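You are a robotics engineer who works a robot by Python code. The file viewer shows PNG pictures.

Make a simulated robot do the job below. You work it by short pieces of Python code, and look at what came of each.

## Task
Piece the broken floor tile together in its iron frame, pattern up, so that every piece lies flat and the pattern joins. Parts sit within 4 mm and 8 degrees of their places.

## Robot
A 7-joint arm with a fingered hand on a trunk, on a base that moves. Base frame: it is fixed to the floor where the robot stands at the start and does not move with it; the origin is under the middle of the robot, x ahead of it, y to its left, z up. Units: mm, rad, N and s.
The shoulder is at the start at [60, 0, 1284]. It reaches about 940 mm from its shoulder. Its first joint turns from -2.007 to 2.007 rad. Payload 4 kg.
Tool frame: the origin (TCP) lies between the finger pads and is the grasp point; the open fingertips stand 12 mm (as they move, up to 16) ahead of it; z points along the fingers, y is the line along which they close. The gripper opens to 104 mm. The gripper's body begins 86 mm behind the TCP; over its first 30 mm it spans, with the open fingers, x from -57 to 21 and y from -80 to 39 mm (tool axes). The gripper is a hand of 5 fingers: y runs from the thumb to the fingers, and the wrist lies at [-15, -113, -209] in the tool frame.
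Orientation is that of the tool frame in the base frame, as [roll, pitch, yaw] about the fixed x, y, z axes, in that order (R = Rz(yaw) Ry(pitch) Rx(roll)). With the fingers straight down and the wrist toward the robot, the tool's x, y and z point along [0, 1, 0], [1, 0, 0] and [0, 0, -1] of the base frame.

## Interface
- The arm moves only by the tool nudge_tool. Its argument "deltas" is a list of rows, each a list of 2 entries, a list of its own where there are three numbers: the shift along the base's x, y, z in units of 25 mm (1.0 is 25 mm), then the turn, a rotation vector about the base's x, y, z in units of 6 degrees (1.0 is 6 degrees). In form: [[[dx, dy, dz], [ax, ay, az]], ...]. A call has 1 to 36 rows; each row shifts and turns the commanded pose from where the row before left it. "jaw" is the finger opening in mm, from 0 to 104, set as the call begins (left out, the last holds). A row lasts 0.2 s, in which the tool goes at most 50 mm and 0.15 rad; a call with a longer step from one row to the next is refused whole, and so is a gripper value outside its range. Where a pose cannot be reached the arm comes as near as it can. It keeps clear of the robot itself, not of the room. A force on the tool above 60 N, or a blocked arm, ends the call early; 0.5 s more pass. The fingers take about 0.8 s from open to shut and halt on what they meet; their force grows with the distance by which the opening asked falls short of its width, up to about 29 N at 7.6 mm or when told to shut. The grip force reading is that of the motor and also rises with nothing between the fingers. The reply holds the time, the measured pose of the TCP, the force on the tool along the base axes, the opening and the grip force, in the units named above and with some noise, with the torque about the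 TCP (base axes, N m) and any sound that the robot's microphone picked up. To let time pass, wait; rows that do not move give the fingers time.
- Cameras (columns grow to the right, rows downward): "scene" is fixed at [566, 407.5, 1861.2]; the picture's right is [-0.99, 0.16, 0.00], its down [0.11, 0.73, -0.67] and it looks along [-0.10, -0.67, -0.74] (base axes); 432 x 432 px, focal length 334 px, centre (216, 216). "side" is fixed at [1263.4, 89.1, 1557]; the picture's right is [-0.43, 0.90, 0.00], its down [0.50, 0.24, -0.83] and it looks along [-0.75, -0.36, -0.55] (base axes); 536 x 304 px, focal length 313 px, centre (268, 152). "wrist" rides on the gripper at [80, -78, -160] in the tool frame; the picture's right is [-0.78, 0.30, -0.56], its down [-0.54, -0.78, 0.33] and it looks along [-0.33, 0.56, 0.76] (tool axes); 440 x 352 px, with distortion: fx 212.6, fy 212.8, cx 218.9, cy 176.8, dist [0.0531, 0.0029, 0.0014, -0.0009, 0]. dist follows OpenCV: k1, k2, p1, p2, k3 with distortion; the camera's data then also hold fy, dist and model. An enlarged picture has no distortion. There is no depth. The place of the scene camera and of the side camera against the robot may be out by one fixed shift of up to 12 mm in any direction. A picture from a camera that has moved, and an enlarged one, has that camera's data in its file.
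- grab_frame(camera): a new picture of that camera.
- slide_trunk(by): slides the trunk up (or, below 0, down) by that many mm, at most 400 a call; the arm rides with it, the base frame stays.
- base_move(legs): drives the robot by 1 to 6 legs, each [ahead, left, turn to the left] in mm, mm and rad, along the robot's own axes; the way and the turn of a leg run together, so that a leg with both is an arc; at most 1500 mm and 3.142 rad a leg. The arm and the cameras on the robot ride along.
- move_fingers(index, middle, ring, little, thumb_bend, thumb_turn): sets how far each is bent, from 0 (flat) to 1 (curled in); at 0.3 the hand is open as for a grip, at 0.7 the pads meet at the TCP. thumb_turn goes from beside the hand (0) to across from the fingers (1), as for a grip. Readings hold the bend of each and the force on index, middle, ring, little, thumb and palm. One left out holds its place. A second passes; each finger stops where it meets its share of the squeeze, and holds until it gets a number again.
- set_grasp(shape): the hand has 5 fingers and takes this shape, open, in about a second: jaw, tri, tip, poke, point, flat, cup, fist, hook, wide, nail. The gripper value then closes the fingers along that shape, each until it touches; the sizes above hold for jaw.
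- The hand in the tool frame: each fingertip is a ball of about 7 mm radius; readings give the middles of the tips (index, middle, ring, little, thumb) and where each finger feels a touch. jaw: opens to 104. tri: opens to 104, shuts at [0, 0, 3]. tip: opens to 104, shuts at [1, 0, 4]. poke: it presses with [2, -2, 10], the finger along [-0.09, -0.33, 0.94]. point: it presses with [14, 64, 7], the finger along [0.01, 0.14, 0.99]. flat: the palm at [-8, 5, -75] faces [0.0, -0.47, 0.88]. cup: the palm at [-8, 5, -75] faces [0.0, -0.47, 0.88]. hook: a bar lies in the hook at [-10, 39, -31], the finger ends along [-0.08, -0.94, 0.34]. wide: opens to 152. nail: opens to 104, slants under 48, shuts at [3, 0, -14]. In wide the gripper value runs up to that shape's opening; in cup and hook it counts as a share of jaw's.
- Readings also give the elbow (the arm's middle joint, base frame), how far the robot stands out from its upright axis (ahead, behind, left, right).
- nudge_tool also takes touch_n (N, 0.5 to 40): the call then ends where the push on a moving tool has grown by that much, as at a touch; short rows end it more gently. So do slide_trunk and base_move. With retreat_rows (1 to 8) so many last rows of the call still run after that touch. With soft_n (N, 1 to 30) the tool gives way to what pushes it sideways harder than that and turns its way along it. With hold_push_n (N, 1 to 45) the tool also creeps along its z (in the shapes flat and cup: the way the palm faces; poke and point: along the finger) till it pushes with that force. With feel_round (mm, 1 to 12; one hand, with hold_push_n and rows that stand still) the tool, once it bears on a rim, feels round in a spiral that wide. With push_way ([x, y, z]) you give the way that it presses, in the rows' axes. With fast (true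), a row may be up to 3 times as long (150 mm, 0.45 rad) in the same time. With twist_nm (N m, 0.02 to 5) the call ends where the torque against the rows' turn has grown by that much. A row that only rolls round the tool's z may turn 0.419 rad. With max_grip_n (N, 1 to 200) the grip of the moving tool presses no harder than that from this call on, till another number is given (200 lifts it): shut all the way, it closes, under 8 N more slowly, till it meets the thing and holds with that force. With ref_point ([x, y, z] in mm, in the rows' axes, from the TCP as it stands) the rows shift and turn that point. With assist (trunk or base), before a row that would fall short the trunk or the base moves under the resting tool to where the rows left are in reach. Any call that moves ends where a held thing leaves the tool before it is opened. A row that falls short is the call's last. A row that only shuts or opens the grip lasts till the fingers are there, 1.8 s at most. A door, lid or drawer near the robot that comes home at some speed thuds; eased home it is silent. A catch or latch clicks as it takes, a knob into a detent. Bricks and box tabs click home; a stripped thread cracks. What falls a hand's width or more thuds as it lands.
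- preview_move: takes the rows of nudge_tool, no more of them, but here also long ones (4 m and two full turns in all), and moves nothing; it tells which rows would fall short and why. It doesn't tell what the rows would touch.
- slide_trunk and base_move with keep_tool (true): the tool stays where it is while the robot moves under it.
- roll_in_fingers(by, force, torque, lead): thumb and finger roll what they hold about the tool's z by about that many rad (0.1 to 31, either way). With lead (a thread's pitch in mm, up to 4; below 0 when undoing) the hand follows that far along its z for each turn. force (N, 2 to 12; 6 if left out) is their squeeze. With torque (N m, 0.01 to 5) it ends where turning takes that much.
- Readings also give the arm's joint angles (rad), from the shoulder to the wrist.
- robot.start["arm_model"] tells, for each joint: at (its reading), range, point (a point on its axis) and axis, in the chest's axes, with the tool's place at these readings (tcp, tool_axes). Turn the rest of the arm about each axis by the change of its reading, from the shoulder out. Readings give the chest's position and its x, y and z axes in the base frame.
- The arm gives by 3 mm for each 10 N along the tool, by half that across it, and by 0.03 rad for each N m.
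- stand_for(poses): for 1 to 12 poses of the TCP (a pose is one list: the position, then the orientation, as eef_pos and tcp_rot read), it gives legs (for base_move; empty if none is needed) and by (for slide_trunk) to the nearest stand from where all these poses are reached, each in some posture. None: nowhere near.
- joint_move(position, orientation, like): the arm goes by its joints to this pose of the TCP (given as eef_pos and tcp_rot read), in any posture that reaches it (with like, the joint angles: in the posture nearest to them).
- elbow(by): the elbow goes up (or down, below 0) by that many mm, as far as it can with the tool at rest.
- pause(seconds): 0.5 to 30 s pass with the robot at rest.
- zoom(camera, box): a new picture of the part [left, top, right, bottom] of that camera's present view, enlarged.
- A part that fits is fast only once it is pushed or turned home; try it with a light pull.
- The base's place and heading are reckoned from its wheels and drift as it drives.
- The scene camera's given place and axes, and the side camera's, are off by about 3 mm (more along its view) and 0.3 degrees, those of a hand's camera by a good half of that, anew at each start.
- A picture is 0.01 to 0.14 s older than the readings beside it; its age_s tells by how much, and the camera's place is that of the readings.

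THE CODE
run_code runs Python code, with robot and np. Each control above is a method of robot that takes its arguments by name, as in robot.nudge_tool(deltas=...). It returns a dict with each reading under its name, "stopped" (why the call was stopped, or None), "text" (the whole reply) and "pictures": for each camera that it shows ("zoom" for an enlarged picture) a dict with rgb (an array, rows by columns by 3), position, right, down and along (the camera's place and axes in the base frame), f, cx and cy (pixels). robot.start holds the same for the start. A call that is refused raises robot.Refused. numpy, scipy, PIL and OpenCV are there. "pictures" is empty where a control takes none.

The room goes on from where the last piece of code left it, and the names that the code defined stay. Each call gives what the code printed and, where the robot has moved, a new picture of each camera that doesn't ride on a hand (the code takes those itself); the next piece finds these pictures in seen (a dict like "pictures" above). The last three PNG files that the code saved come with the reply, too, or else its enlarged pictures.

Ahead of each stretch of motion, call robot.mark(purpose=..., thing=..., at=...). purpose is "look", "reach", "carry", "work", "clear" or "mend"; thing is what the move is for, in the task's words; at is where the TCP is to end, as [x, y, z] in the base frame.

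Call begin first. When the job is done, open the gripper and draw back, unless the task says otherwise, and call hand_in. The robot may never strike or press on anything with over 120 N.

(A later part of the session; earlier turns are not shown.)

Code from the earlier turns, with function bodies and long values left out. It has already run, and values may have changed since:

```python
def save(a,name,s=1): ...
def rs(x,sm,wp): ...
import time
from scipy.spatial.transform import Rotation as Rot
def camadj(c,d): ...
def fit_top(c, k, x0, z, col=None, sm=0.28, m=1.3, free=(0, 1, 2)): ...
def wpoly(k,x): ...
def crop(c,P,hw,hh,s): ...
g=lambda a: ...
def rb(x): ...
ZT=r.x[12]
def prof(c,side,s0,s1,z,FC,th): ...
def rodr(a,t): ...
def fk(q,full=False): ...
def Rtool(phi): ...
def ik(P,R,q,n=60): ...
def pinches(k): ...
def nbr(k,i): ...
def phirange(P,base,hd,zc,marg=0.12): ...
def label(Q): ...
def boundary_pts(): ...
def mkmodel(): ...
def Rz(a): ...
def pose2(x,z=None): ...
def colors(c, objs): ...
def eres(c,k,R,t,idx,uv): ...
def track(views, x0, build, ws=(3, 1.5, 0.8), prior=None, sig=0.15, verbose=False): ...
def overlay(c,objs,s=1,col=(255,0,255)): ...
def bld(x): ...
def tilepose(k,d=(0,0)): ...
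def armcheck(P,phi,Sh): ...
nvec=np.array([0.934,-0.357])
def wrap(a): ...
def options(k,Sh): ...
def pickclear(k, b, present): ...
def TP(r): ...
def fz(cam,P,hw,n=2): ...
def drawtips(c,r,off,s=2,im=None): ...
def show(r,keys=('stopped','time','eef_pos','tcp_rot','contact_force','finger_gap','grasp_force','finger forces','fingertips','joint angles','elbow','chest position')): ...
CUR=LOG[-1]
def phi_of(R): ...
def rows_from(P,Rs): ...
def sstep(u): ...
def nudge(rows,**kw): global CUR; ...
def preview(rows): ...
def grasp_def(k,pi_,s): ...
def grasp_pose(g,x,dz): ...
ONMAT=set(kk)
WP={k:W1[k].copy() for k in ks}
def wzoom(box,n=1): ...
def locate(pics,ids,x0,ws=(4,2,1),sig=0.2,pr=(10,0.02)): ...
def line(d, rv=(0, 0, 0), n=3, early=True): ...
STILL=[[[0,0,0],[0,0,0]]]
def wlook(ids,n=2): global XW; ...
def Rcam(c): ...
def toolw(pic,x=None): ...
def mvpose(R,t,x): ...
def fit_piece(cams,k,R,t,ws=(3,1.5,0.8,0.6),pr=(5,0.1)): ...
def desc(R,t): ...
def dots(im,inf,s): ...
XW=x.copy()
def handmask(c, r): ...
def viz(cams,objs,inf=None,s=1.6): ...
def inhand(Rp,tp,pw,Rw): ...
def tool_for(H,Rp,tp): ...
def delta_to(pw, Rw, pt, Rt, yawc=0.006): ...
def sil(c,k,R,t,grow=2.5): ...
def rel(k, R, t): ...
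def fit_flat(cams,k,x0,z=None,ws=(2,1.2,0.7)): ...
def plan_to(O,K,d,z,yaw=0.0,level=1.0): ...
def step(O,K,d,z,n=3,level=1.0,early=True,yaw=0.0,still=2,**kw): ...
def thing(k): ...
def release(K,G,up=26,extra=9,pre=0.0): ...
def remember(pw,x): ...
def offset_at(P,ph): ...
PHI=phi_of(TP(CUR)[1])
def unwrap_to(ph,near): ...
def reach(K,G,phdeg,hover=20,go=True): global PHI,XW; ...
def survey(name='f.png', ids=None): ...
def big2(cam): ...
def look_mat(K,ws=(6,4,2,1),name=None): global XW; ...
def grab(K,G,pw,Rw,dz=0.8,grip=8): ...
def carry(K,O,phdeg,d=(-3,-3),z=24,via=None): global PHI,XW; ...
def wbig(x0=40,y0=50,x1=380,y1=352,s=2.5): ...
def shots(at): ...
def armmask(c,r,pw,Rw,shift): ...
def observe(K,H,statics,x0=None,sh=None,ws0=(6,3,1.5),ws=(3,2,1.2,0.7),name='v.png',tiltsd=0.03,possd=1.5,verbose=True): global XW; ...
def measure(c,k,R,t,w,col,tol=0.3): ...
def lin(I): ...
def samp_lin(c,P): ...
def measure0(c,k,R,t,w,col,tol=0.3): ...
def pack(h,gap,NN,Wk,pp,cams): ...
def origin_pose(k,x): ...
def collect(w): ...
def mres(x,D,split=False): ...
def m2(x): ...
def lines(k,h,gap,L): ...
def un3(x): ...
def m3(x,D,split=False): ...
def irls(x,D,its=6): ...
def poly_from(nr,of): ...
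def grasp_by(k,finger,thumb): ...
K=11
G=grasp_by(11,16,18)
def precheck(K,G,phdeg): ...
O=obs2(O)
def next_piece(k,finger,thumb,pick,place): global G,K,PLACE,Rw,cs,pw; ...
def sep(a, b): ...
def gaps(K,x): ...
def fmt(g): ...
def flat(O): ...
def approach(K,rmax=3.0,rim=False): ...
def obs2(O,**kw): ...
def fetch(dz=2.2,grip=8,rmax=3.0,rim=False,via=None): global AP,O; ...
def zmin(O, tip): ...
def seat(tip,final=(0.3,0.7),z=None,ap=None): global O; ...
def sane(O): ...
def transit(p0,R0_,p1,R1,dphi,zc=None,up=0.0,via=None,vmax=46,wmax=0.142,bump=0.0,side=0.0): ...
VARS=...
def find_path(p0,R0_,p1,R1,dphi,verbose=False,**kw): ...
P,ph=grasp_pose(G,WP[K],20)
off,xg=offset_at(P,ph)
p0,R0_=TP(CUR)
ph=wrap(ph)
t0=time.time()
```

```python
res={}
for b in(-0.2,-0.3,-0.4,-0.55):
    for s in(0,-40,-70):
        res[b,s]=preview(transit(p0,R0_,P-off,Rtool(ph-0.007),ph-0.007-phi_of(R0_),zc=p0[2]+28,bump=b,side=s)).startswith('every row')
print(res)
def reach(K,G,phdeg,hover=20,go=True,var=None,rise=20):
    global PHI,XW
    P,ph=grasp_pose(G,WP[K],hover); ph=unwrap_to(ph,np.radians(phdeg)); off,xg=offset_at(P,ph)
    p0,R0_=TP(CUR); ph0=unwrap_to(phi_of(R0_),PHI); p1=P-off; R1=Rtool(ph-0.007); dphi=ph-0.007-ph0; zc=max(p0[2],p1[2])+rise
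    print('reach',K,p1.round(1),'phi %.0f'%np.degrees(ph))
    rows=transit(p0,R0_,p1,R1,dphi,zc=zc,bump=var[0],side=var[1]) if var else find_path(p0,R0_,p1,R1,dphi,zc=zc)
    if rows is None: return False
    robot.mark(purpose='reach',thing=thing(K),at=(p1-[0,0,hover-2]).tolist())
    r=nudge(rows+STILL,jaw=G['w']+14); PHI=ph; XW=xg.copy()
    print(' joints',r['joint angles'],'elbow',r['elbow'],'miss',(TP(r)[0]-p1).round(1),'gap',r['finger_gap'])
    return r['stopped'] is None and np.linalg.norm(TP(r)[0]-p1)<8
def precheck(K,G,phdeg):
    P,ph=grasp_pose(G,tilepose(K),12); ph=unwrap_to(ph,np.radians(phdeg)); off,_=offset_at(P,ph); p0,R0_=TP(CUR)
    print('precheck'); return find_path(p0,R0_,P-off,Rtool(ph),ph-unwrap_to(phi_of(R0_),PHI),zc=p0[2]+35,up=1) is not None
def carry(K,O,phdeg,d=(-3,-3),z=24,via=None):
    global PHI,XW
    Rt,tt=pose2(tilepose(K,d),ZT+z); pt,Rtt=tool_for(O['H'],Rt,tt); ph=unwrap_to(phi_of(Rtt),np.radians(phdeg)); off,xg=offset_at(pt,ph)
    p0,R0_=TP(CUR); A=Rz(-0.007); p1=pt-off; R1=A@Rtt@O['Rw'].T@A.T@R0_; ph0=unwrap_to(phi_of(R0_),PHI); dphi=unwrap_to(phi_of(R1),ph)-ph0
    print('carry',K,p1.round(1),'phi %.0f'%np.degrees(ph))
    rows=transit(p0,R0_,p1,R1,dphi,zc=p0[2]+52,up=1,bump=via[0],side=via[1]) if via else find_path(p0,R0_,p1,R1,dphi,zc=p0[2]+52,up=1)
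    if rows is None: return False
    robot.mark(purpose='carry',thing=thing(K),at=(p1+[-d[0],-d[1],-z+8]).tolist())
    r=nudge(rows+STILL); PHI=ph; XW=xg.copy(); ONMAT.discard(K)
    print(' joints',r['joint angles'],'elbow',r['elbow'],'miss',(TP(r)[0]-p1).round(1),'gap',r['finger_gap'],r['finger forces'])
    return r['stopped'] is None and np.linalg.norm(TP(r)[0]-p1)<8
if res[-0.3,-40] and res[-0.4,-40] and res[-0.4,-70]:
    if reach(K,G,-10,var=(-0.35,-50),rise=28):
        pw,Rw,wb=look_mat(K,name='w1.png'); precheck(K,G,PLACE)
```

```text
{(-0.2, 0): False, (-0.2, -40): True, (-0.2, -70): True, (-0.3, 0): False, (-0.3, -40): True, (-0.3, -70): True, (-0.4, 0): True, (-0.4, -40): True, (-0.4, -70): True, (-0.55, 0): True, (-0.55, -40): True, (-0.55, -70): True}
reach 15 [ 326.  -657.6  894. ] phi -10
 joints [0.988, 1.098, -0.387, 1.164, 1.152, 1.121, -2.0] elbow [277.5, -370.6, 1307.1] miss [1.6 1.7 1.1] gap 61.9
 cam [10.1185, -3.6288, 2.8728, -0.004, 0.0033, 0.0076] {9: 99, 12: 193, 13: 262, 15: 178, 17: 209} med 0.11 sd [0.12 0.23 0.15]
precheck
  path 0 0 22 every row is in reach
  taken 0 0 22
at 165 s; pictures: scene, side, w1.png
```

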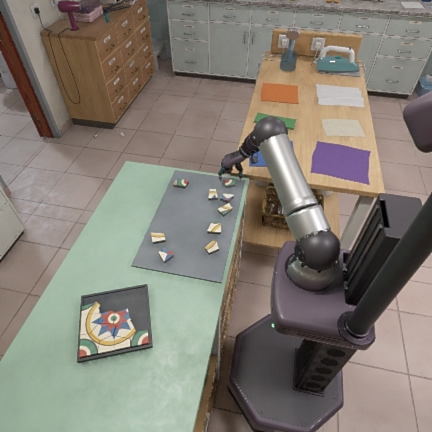

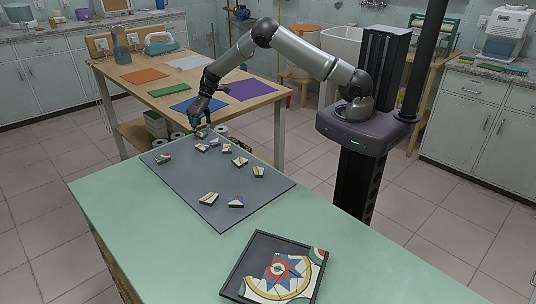

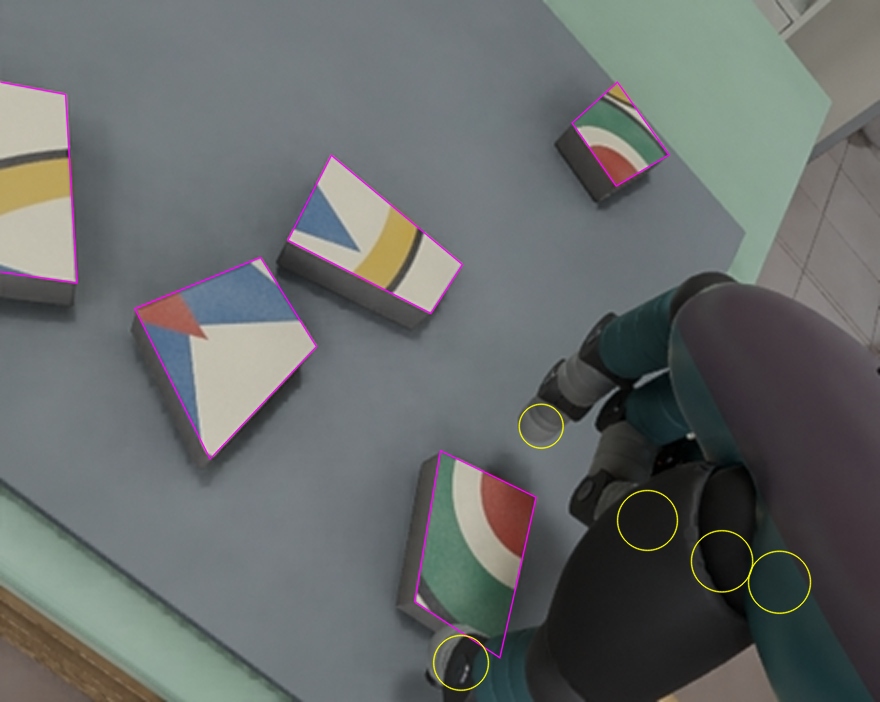

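```python
def seat_rim(final,zf,zmid=8.0):
    global O
    r=step(O,K,AP,zmid,n=3,still=1,touch_n=4); O=obs2(O,name=None)
    if r['stopped']: return False
    dd,rv=plan_to(O,K,final,zf); rows=line([dd[0],dd[1],min(0,6.8-(O['t'][2]-ZT))],rv,1); dz=dd[2]-rows[0][0][2]*25
    rows+=line([0,0,dz],n=2)+STILL*2; r=nudge(rows,touch_n=4); print(' cmd',dd.round(2),'F',r.get('mean force',r['contact_force']),r['finger forces']); O=obs2(O); return not r['stopped']
if fetch(dz=2.6,rmax=2.2) and sane(O):
    seat_rim((0.0,0.3),max(zmin(O,'index')-9.8+0.6,0.8))
```

```text
approach (np.float64(0.75), np.float64(-2.0)) 16:2.0 R:0.5 B:-0.9
 cam [10.7099, -4.1936, 2.9273, -0.0033, 0.0016, 0.0056] {9: 101, 12: 192, 13: 260, 15: 197, 17: 211} med 0.11 sd [0.1  0.19 0.12]
 left over (tool axes) [-0.05  0.27  0.08] [ 0.06 -0.15  0.11]
 gap 42.8 of 48.3 [8.0, 0.1, 0.1, 0.1, 8.0, 0.0] [0.5, 27.9, 3.2] [0.2, -29.8, 2.8] [-0.13, 0.24, -0.06]
 piece moved [-1.99  0.39  0.16] [-0.5 -0.1  0. ] [173, 182, 155] med 0.09 in hand [-0.24 -0.81  2.56]
carry 15 [ 886.  -174.6  900.5] phi -3
  path 0 0 22 every row is in reach
  taken 0 0 22
 joints [-0.389, 1.054, -0.398, 1.236, 1.091, 0.407, -0.941] elbow [516.6, -65.0, 1321.0] miss [ 1.  -1.4  0.8] gap 42.4 [7.8, 0.0, 0.0, 0.0, 7.7, 0.1]
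 cam [5.0782, -2.3995, 2.8163, -0.0038, -0.001, 0.0088] n [154, 146, 131] 1289 med 0.06 sd [0.05 0.06 0.07] [0.19 0.23 0.16]
 in hand [-0.85 -0.66  2.82] turned [0.2 1.9 0.6]
 ==> d(1.66, -2.31) z 24.31 yaw -0.45 tilt [-0.3 -2. ]
 cmd [ -0.92   0.37 -16.34] [-2.01  0.29  0.44] read [ -1.4   2.  -17.3] F [-0.4, -0.1, -0.2] ff [8.0, 0.0, 0.0, 0.0, 7.8, 0.0] gap 42.4
 cam [3.962, -3.3149, 2.811, -0.0041, -0.0013, 0.0069] n [145, 131, 103] 1257 med 0.05 sd [0.05 0.06 0.08] [0.22 0.25 0.18]
 in hand [-1.37 -0.52  2.77] turned [ 0.1 -1.2 -1.3]
 ==> d(1.17, -2.81) z 7.99 yaw 1.15 tilt [0.4 1.2]
 gaps 16:2.5 R:-0.3 B:-2.2
 cmd [-1.31  2.98 -5.98] F [0.12, -0.4, 0.04] [7.7, 0.0, 0.0, 0.1, 7.6, 0.0]
 cam [4.7128, -3.1462, 4.0627, -0.0043, -0.0008, 0.0062] n [139, 141, 121] 1262 med 0.09 sd [0.05 0.06 0.08] [0.23 0.25 0.17]
 in hand [-1.11 -0.58  2.87] turned [0.4 1.2 0.6]
 ==> d(0.01, 0.46) z 3.11 yaw -0.48 tilt [ 0.3 -0.7]
 gaps 16:-0.7 R:1.1 B:1.4
at 176 s; pictures: scene, side, v.png
```

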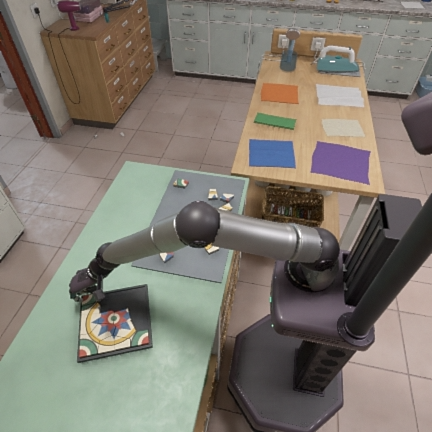

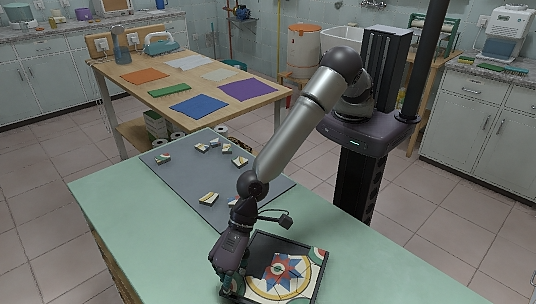

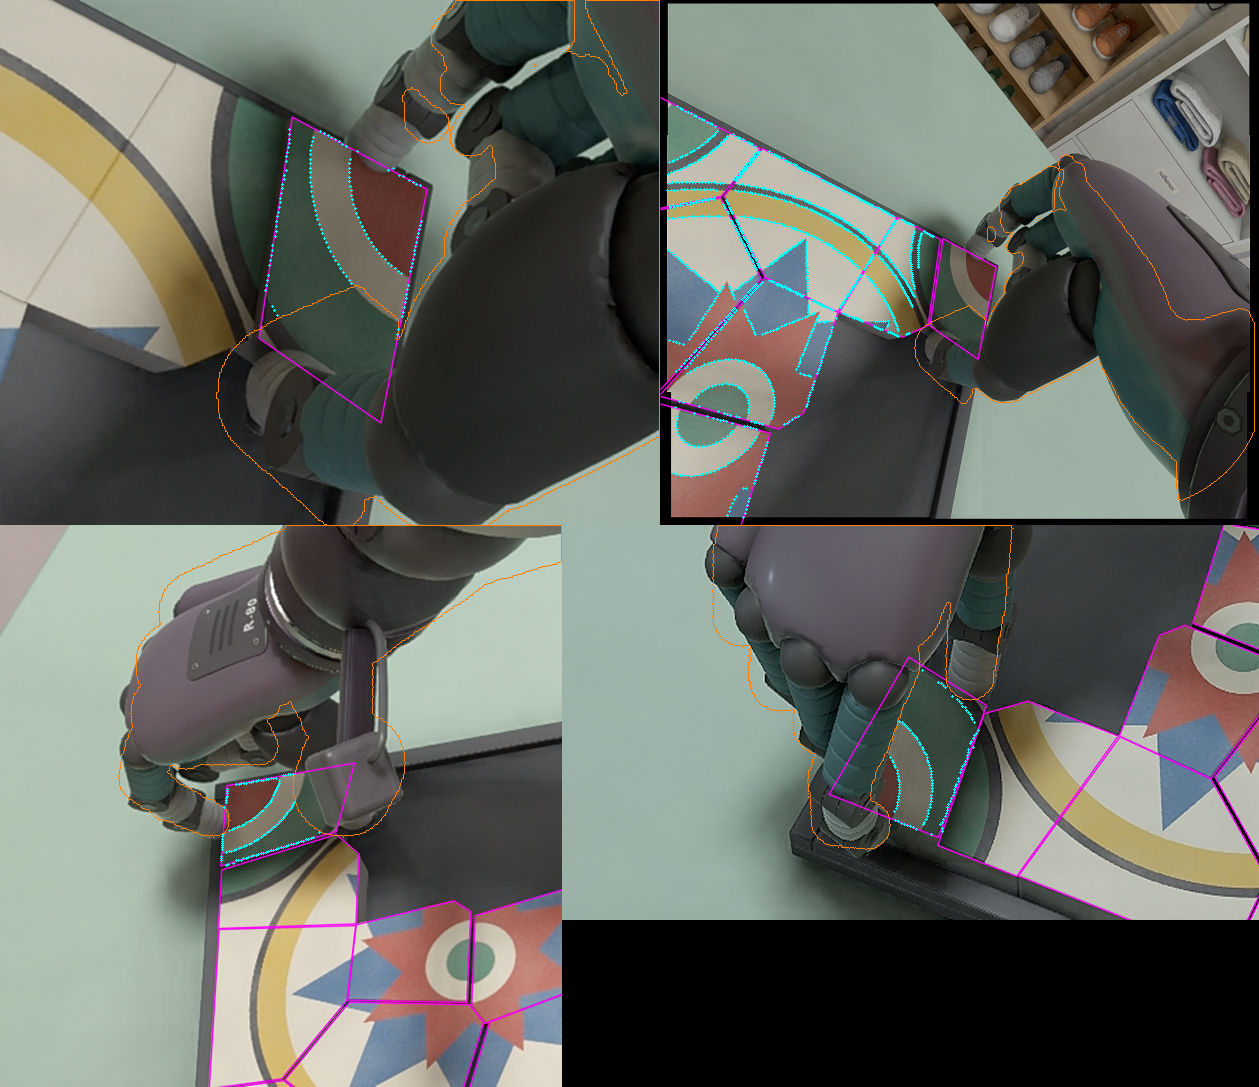

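```python
r=release(K,G,pre=0.0)
next_piece(6,13,10,67,-81)
```

```text
reach 6 [ 432.4 -415.6  894. ] phi 66
  path 0 0 14 every row is in reach
  taken 0 0 14
 joints [0.656, 0.894, -0.225, 1.553, 0.639, 1.297, -2.721] elbow [353.1, -301.9, 1368.6] miss [ 0.4 -1.3  1.7] gap 63.1
 cam [9.3126, -4.5015, 4.1226, -0.0066, 0.0024, 0.0052] {3: 230, 6: 314} med 0.08 sd [0.51 0.37 0.45]
 to go [ -1.1   2.7 -20.2] 0.4
precheck
  path 0 0 24 every row is in reach
  taken 0 0 24
  piece 18 d( 0.00,-0.16) yaw -0.05 | free fit z -0.03 tilt [-0.1  0.1] n [450, 232] med 0.08
  piece 14 d(-0.34, 0.58) yaw -0.23 | free fit z -0.06 tilt [-0.   0.5] n [241, 242] med 0.06
  piece  0 d(-0.05,-0.25) yaw  0.19 | free fit z -0.13 tilt [-0.1  0.1] n [196, 197] med 0.05
  piece 10 d(-1.09, 0.49) yaw  0.28 | free fit z -0.05 tilt [ 0.1 -0.5] n [224, 230] med 0.06
  piece  4 d(-0.23, 0.08) yaw -0.12 | free fit z -0.05 tilt [-0.1  0.4] n [353, 342] med 0.07
  piece 11 d( 0.51,-0.31) yaw -0.31 | free fit z -0.03 tilt [-0.   0.2] n [370, 351] med 0.06
  piece  1 d(-2.03, 0.35) yaw  0.13 | free fit z -0.06 tilt [-0.  -0.1] n [288, 282] med 0.05
  piece  8 d( 0.95,-0.56) yaw  0.05 | free fit z -0.06 tilt [-0.5 -0.5] n [252, 255] med 0.09
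  piece  7 d(-0.30, 1.15) yaw  0.12 | free fit z -0.05 tilt [-0.1 -0.2] n [305, 310] med 0.07
  piece 16 d( 0.55, 0.11) yaw -0.46 | free fit z -0.06 tilt [ 0.1 -0.1] n [280, 307] med 0.06
  piece 15 d( 0.13, 0.70) yaw -0.93 | free fit z -0.07 tilt [ 0.7 -1.4] n [206, 203] med 0.09
at 183 s; pictures: scene, side, w1.png, f.png
```

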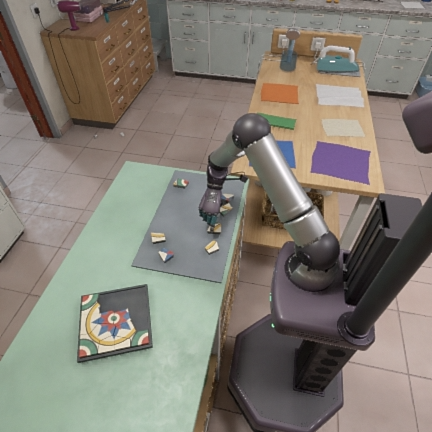

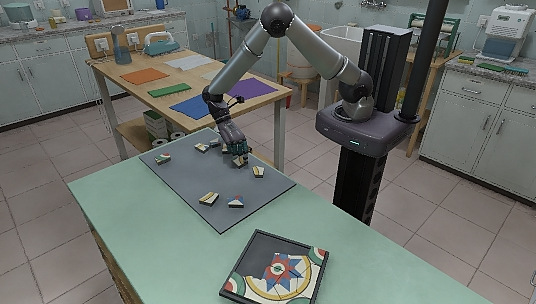

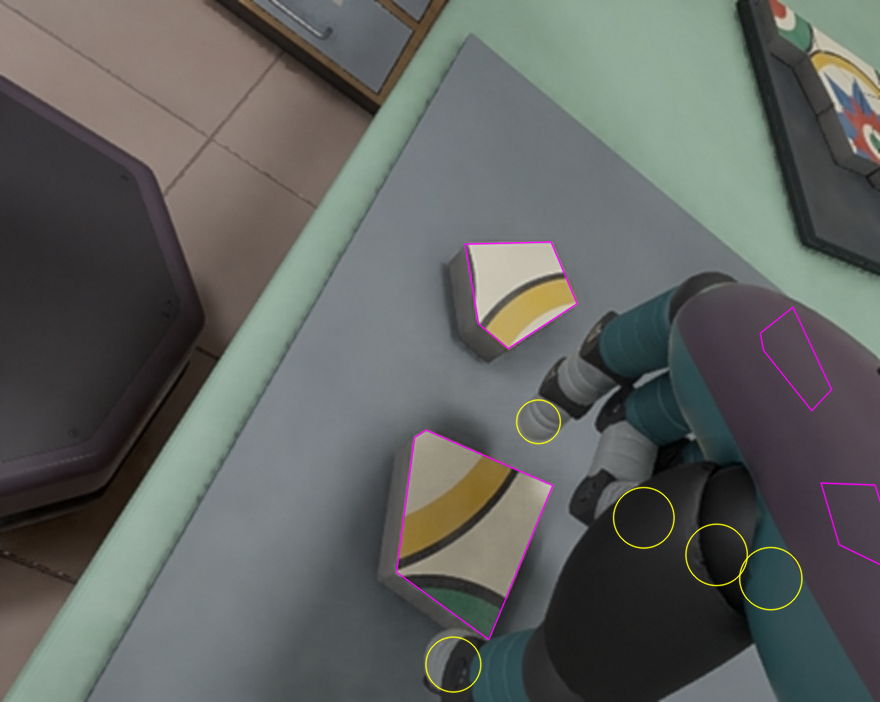

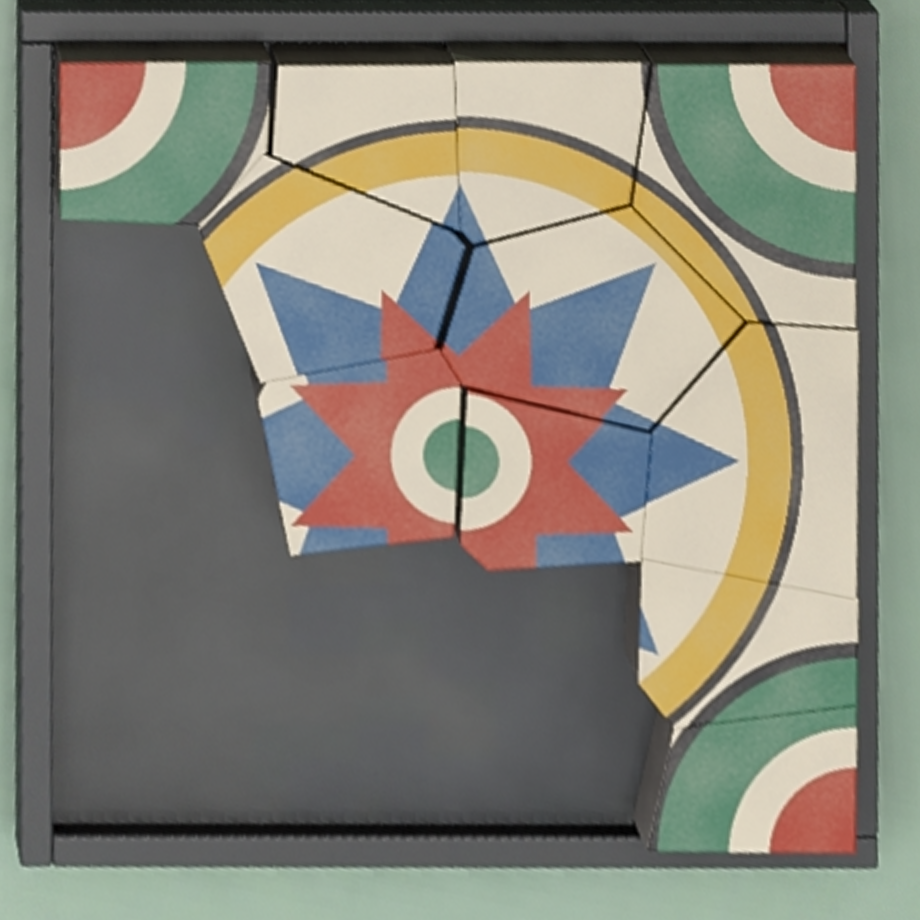

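```python
if fetch(dz=2.3,rmax=4.0) and sane(O): seat('thumb',(0.5,0.6))
```

```text
approach (np.float64(-3.5), np.float64(-1.25)) 10:2.3 1:2.5 7:2.6 L:-1.9
 cam [8.8906, -4.2793, 4.1456, -0.0066, 0.0008, 0.0049] {2: 26, 3: 227, 6: 277} med 0.09 sd [0.22 0.34 0.34]
 left over (tool axes) [-1.12  0.04  0.29] [ 0.29  0.11 -0.14]
 gap 45.0 of 50.1 [7.6, 0.0, 0.1, 0.0, 7.5, 0.0] [0.2, 29.3, 4.0] [0.7, -31.3, 3.1] [-0.09, 0.26, 0.05]
 piece moved [-0.17 -0.58  0.22] [0.2 0.  0.2] [230, 132, 139] med 0.11 in hand [-1.29  0.7   1.98]
carry 6 [723.5 -68.3 899.4] phi -82
  path 0 0 24 every row is in reach
  taken 0 0 24
 joints [-0.956, 0.942, -0.525, 1.571, 2.833, -0.805, -1.246] elbow [449.2, 88.4, 1352.5] miss [ 0.5 -0.  -1.3] gap 44.1 [7.1, 0.0, 0.0, 0.0, 7.1, 0.1]
 cam [5.0708, -3.7228, 4.8167, 0.0019, 0.0004, 0.0078] n [175, 0, 236] 2451 med 0.06 sd [0.07 0.06 0.1 ] [0.3  0.22 0.15]
 in hand [-1.47  0.65  1.94] turned [-0.8  0.2  0.3]
 ==> d(-2.74, -1.34) z 22.67 yaw -0.24 tilt [-0.   1.2]
 cmd [-7.700e-01  1.000e-02 -1.019e+01] [1.22 0.01 0.24] read [ -0.2   0.9 -10.1] F [0.1, 0.1, 0.3] ff [7.1, 0.0, 0.1, 0.2, 7.1, 0.0] gap 44.1
 cam [5.4632, -4.0983, 4.6918, 0.0013, 0.002, 0.0084] n [190, 0, 235] 2307 med 0.06 sd [0.07 0.06 0.1 ] [0.26 0.22 0.13]
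 in hand [-1.57  0.74  2.07] turned [0.1 0.1 0.1]
 ==> d(-3.15, -1.72) z 13.44 yaw 0.05 tilt [-0.2 -0.1]
 gaps 10:2.8 1:2.3 7:2.1 L:-1.5
 cmd [ 3.54  2.5  -1.68] [-0.14  0.19 -0.05] read [3.7 1.5 0.1] F [0.1, 0.28, -0.48] ff [7.0, 0.0, 0.1, 0.0, 7.1, 0.0] gap 44.1
 cam [5.437, -4.5094, 4.7593, 0.0038, 0.0019, 0.008] n [191, 0, 240] 2276 med 0.07 sd [0.07 0.06 0.1 ] [0.24 0.21 0.11]
 in hand [-1.63  0.67  2.05] turned [-0.1 -0.6  0.1]
 ==> d(-0.24, 0.09) z 11.31 yaw -0.04 tilt [0.5 0. ]
 gaps 10:0.8 1:-1.1 7:0.1 L:1.4
at 194 s; pictures: scene, side, v.png
```

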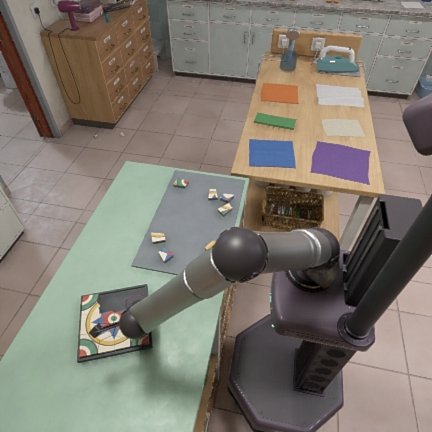

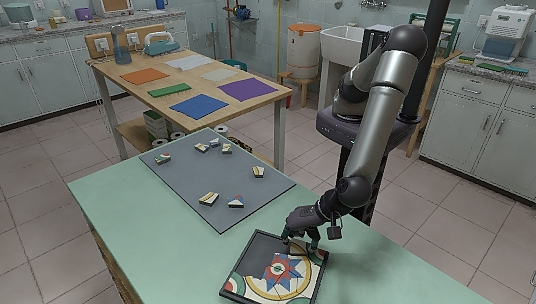

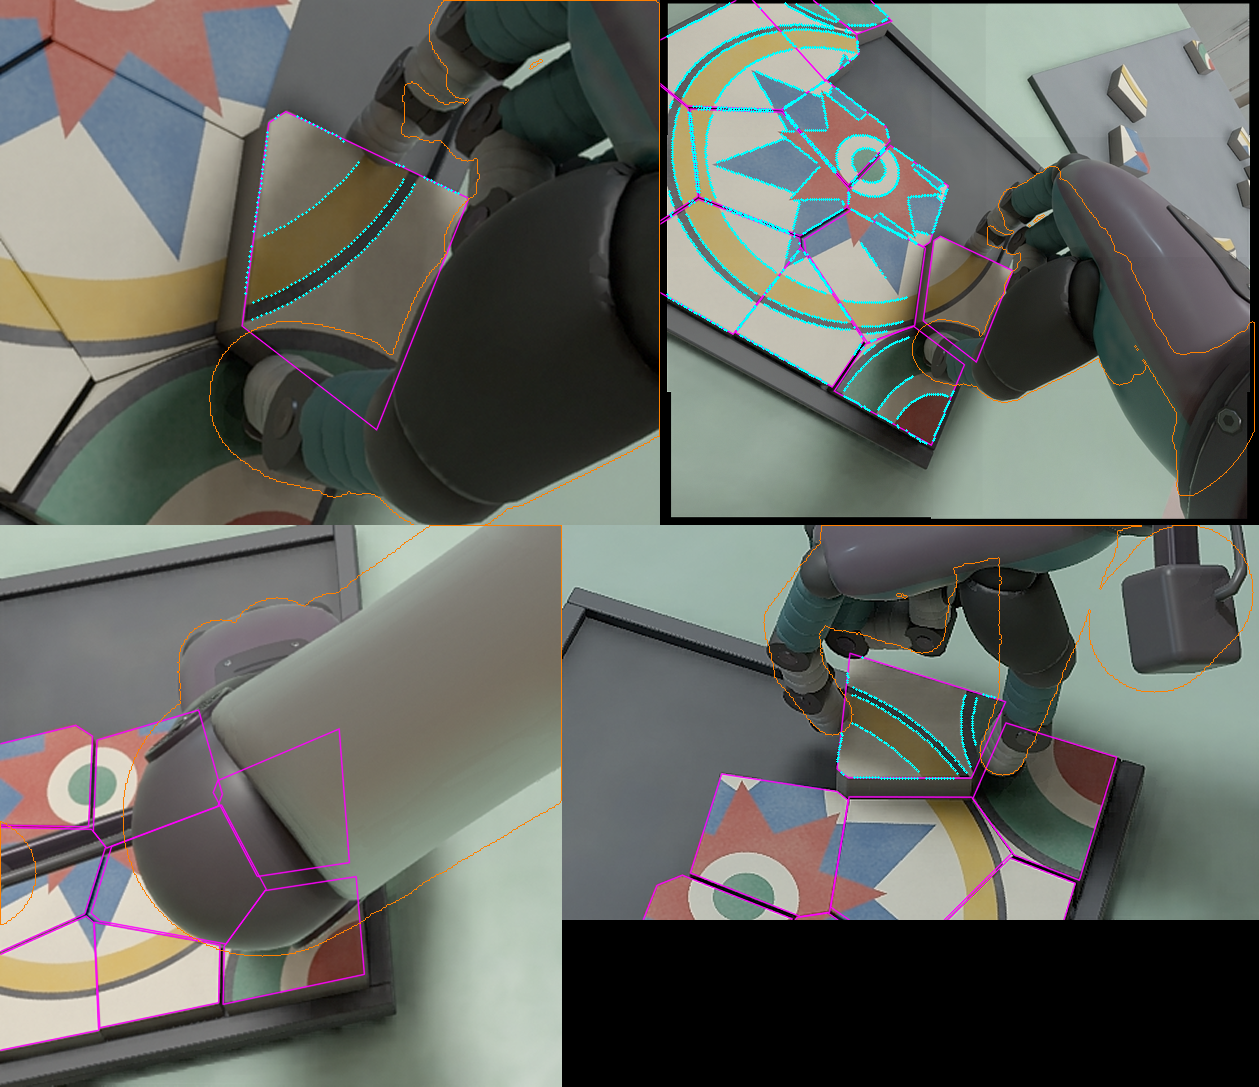

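```python
r=step(O,K,(0.9,0.5),11.4,n=1,level=0,touch_n=6); O=obs2(O,name=None); save(np.zeros((8,8,3)),'n.png')
```

```text
cmd [1.12 0.47 0.09] [0.   0.   0.04] read [ 0.5  0.7 -0.1] F [-0.8, -0.17, -0.67] ff [7.2, 0.0, 0.0, 0.1, 7.0, 0.0] gap 44.1
 cam [3.6408, -4.445, 3.5717, 0.0023, 0.0011, 0.0084] n [191, 0, 241] 2300 med 0.09 sd [0.07 0.06 0.11] [0.25 0.22 0.12]
 in hand [-1.64  0.59  1.77] turned [ 0.1 -1.1  0.1]
 ==> d(0.70, 0.54) z 11.22 yaw -0.15 tilt [1.4 0. ]
 gaps 10:0.2 1:-2.1 7:-0.6 L:2.3
at 195 s; pictures: scene, side, n.png
```

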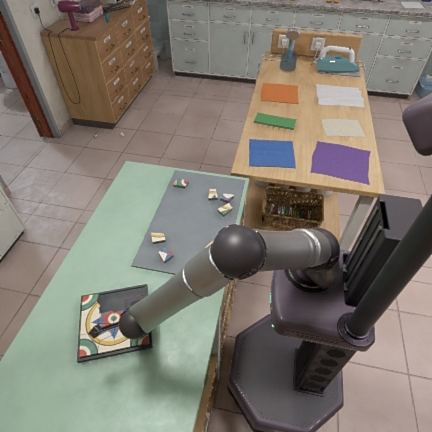

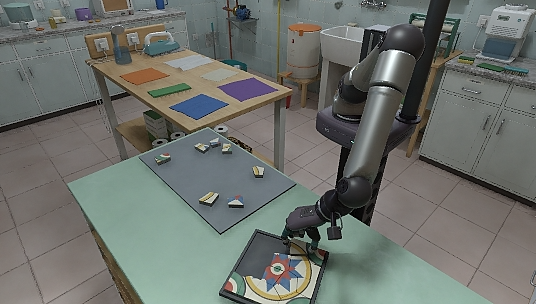

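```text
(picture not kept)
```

```python
r=release(K,G,pre=0.3)
K=13; G=grasp_by(13,9,6); PLACE=-80; G2=dict(G,w=G['w']-3)
if reach(K,G2,-7):
    pw,Rw,wb=look_mat(K,name='w1.png'); precheck(K,G,PLACE)
cs=survey()
```

```text
reach 13 [ 412.2 -598.7  893.9] phi -7
  path 0 0 17 every row is in reach
  taken 0 0 17
 joints [0.485, 1.218, -0.958, 1.388, 1.684, 1.351, -2.096] elbow [426.2, -318.3, 1266.2] miss [ 2.1  0.1 -0.5] gap 44.2
 cam [9.5357, -3.6445, 3.4456, -0.0021, 0.0009, 0.0085] {9: 232, 12: 83, 13: 240} med 0.10 sd [0.55 0.46 0.29]
precheck
  path 0 0 17 every row is in reach
  taken 0 0 17
  piece 18 d( 0.00,-0.16) yaw -0.05 | free fit z -0.03 tilt [-0.1  0.1] n [450, 232] med 0.08
  piece 14 d(-0.35, 0.59) yaw -0.22 | free fit z -0.04 tilt [0.  0.4] n [239, 241] med 0.06
  piece  0 d( 0.05, 0.10) yaw -0.15 | free fit z -0.13 tilt [-0.3 -0. ] n [187, 195] med 0.05
  piece 10 d(-1.09, 0.54) yaw  0.18 | free fit z -0.05 tilt [ 0.1 -0.5] n [223, 229] med 0.06
  piece  4 d(-0.14, 0.09) yaw -0.08 | free fit z -0.05 tilt [-0.2  0.4] n [356, 356] med 0.07
  piece 11 d( 0.51,-0.31) yaw -0.30 | free fit z -0.03 tilt [-0.   0.2] n [366, 351] med 0.06
  piece  1 d(-0.19, 1.04) yaw -0.25 | free fit z -0.04 tilt [0.  0.1] n [294, 302] med 0.09
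  piece  8 d( 0.95,-0.56) yaw  0.05 | free fit z -0.04 tilt [-0.4 -0.5] n [252, 255] med 0.08
  piece  7 d( 0.13, 0.68) yaw  0.01 | free fit z -0.06 tilt [-0.1  0. ] n [313, 314] med 0.07
  piece 16 d( 0.55, 0.11) yaw -0.46 | free fit z -0.06 tilt [ 0.1 -0. ] n [278, 307] med 0.06
  piece 15 d( 0.13, 0.70) yaw -0.93 | free fit z -0.07 tilt [ 0.7 -1.4] n [206, 204] med 0.09
  piece  6 d( 0.18, 0.66) yaw -0.17 | free fit z -0.08 tilt [-0.1 -0.1] n [326, 325] med 0.07
at 202 s; pictures: scene, side, w1.png, f.png
```

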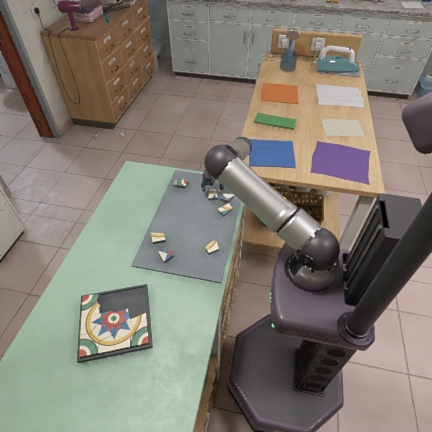

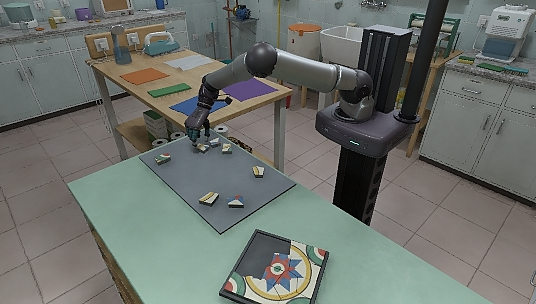

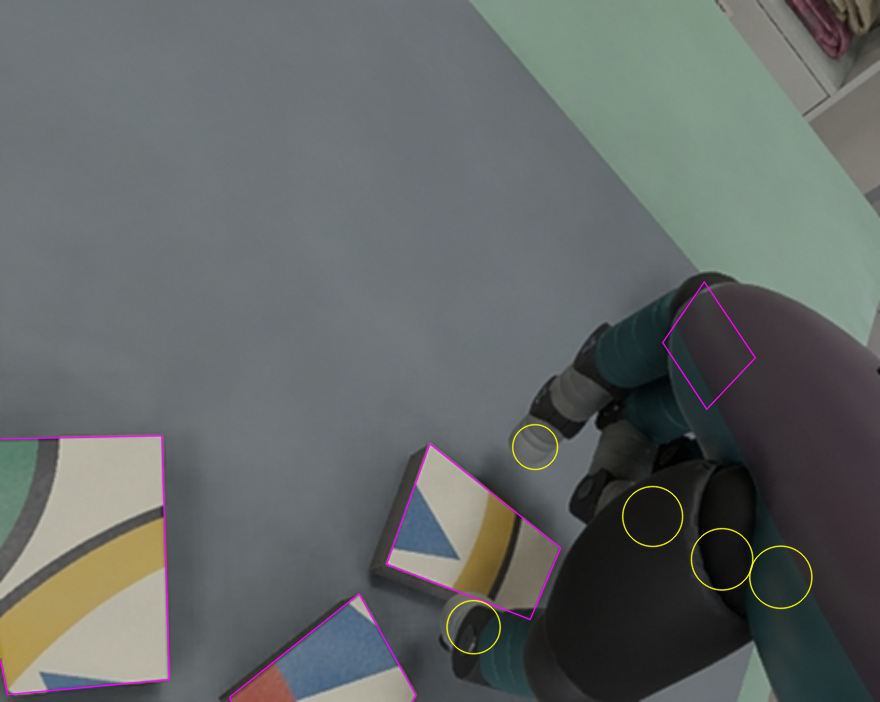

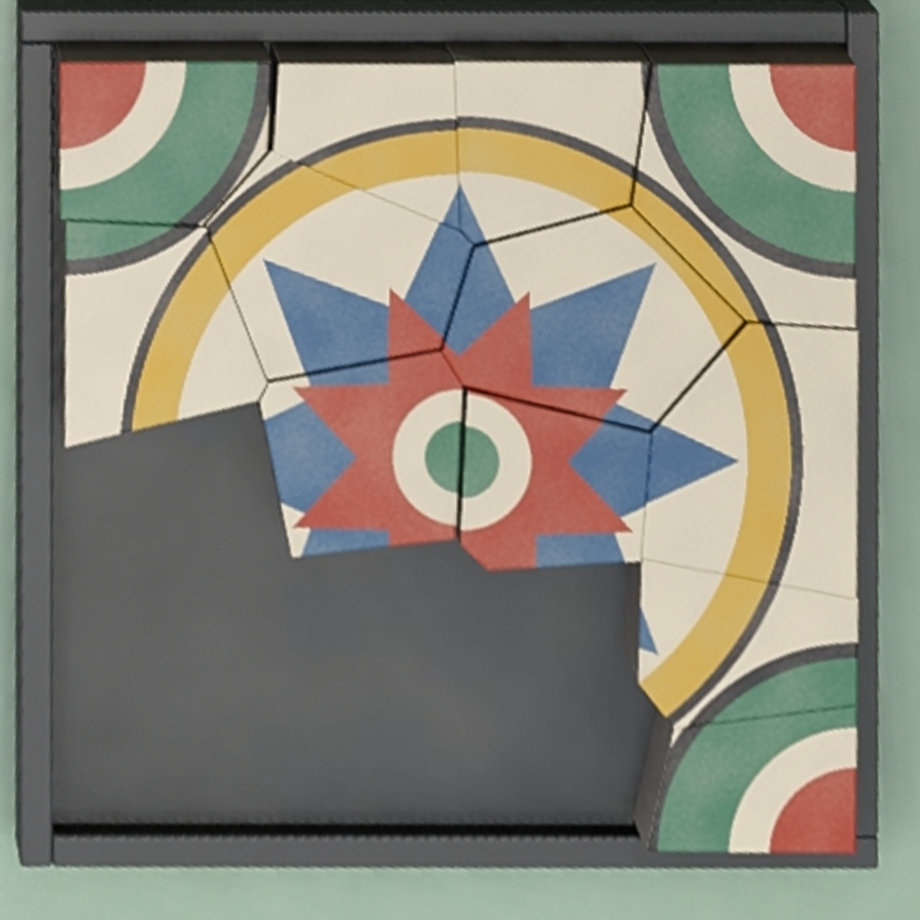

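```python
if fetch(dz=2.5) and sane(O): seat('thumb',(0.9,1.3))
```

```text
approach (np.float64(-1.25), np.float64(-1.75)) 1:7.4 7:2.4 6:2.5 L:0.4
 cam [8.3009, -5.2809, 3.7643, -0.0002, -0.0001, 0.0085] {9: 237, 12: 88, 13: 221} med 0.09 sd [0.3  0.4  0.18]
 left over (tool axes) [-0.01  0.36  0.62] [-0.16  0.14 -0.43]
 gap 30.0 of 32.9 [6.3, 0.1, 0.0, 0.0, 6.3, 0.0] [0.3, 19.6, 3.4] [0.2, -23.8, 3.2] [0.25, 0.09, 0.26]
 piece moved [-1.66  0.59  0.46] [ 0.2 -1.  -0.1] [192, 206, 162] med 0.15 in hand [ 0.41 -1.28  2.52]
carry 13 [ 733.4 -110.2  900.3] phi -79
  path 0 0 17 every row is in reach
  taken 0 0 17
 joints [-1.264, 1.447, -1.354, 1.587, 0.937, 0.927, 0.941] elbow [429.1, 205.3, 1191.4] miss [-0.  -1.   0.4] gap 27.6 [6.4, 0.0, 0.0, 0.1, 6.5, 0.1]
 cam [4.9551, -3.1204, 4.8271, 0.0012, 0.0031, 0.0069] n [172, 0, 182] 2494 med 0.07 sd [0.1  0.09 0.15] [0.28 0.19 0.2 ]
 in hand [-0.01 -0.33  3.49] turned [ 0.5 -0.7 -0.3]
 ==> d(-0.24, -4.08) z 23.61 yaw 0.42 tilt [ 1.1 -0.5]
 cmd [ -1.19   2.31 -12.7 ] [-0.52 -1.13 -0.41] read [  0.1   2.3 -12.6] F [0.3, -0.4, 0.0] ff [6.4, 0.0, 0.0, 0.1, 6.4, 0.0] gap 27.6
 cam [4.3069, -3.5701, 3.7702, 0.0013, 0.0016, 0.0084] n [180, 0, 202] 2412 med 0.07 sd [0.09 0.07 0.13] [0.23 0.18 0.14]
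 in hand [ 0.11 -0.46  3.27] turned [-0.   0.3 -0.2]
 ==> d(-1.38, -1.45) z 10.84 yaw -0.33 tilt [-0.6  0.1]
 gaps 1:7.3 7:2.4 6:2.2 L:0.2
 cmd [ 2.18  2.86 -0.63] [0.13 0.62 0.33] read [ 0.6  1.7 -0.5] F [0.15, 0.05, -0.72] ff [6.4, 0.0, 0.0, 0.0, 6.3, 0.0] gap 27.6
 cam [5.0205, -3.5009, 3.7691, 0.0014, 0.0026, 0.0053] n [181, 0, 199] 2436 med 0.07 sd [0.09 0.07 0.13] [0.23 0.18 0.14]
 in hand [ 0.09 -0.45  3.3 ] turned [ 0. -0.  0.]
 ==> d(0.27, 0.53) z 9.94 yaw 0.16 tilt [0.  0.1]
 gaps 1:5.4 7:0.4 6:0.6 L:1.9
at 212 s; pictures: scene, side, v.png
```

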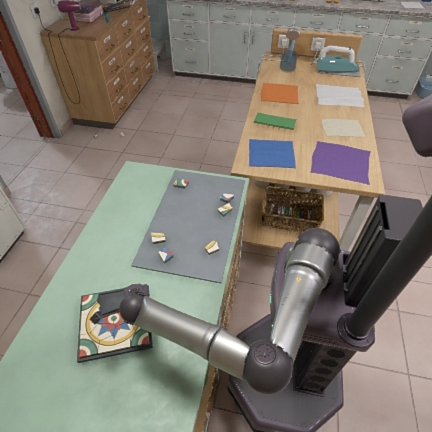

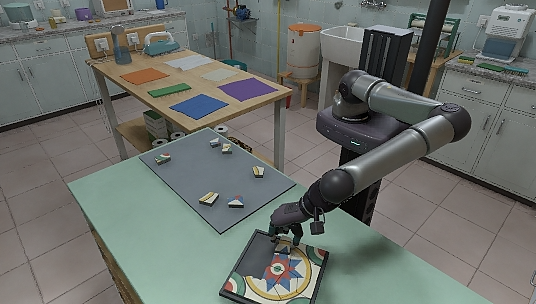

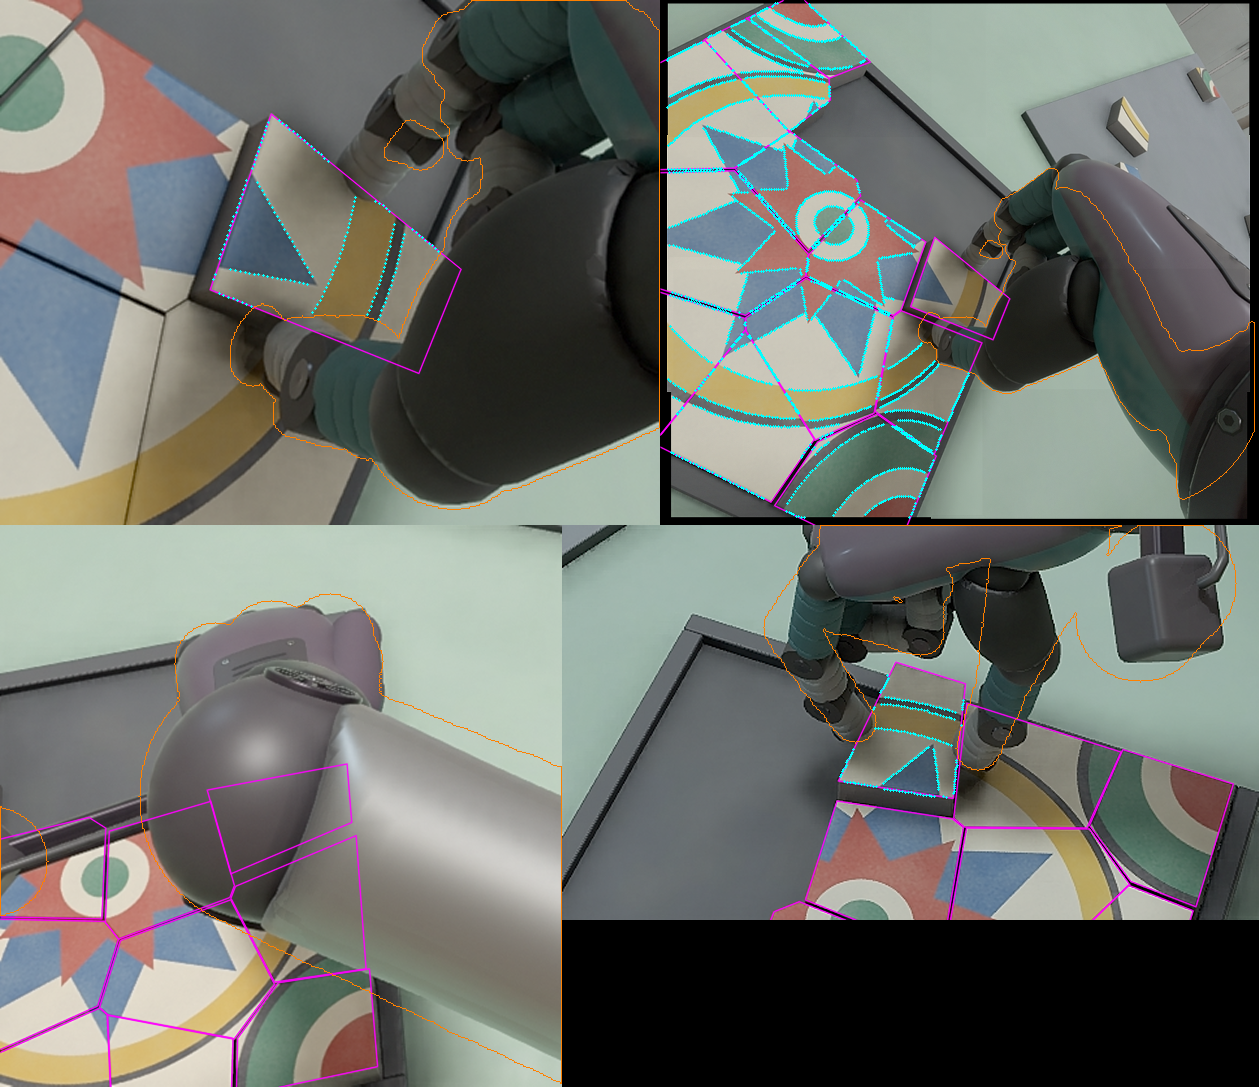

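```python
r=release(K,G,pre=0.3)
next_piece(12,16,2,-42,0)
```

```text
reach 12 [ 357.6 -571.6  893.9] phi -42
  path 0 0 16 every row is in reach
  taken 0 0 16
 joints [0.33, 1.178, -1.075, 1.765, 1.951, 1.124, -1.876] elbow [458.7, -276.7, 1280.8] miss [-0.6 -2.5  0.2] gap 52.1
 cam [9.7276, -3.7188, 4.1391, -0.0, 0.0042, 0.0063] {9: 288, 12: 176, 17: 256} med 0.11 sd [0.22 0.29 0.3 ]
 to go [  0.3   2.8 -17.4] 0.0
precheck
  path 0 0 19 every row is in reach
  taken 0 0 19
  piece 18 d( 0.00,-0.16) yaw -0.05 | free fit z -0.03 tilt [-0.1  0.1] n [450, 232] med 0.08
  piece 14 d(-0.34, 0.59) yaw -0.22 | free fit z -0.04 tilt [0.  0.4] n [238, 241] med 0.06
  piece  0 d( 0.05, 0.10) yaw -0.15 | free fit z -0.13 tilt [-0.3 -0. ] n [187, 196] med 0.05
  piece 10 d(-1.09, 0.54) yaw  0.18 | free fit z -0.05 tilt [ 0.1 -0.5] n [221, 229] med 0.06
  piece  4 d(-0.13, 0.09) yaw -0.08 | free fit z -0.05 tilt [-0.2  0.4] n [356, 356] med 0.08
  piece 11 d( 0.51,-0.31) yaw -0.31 | free fit z -0.03 tilt [-0.   0.2] n [368, 351] med 0.06
  piece  1 d(-0.19, 1.04) yaw -0.24 | free fit z -0.03 tilt [0.  0.1] n [294, 302] med 0.09
  piece  8 d( 0.95,-0.56) yaw  0.05 | free fit z -0.04 tilt [-0.5 -0.5] n [252, 255] med 0.08
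  piece  7 d( 0.09, 0.66) yaw  0.00 | free fit z -0.07 tilt [0.1 0. ] n [312, 313] med 0.07
  piece 16 d( 0.55, 0.11) yaw -0.47 | free fit z -0.06 tilt [ 0.1 -0.1] n [278, 307] med 0.06
  piece 15 d( 0.13, 0.70) yaw -0.92 | free fit z -0.07 tilt [ 0.7 -1.4] n [206, 204] med 0.09
  piece  6 d( 0.16, 0.67) yaw -0.04 | free fit z -0.05 tilt [-0.2  0.2] n [325, 322] med 0.08
  piece 13 d( 0.16,-0.10) yaw  0.12 | free fit z -0.10 tilt [-0.4  0.2] n [262, 262] med 0.08
at 219 s; pictures: scene, side, w1.png, f.png
```

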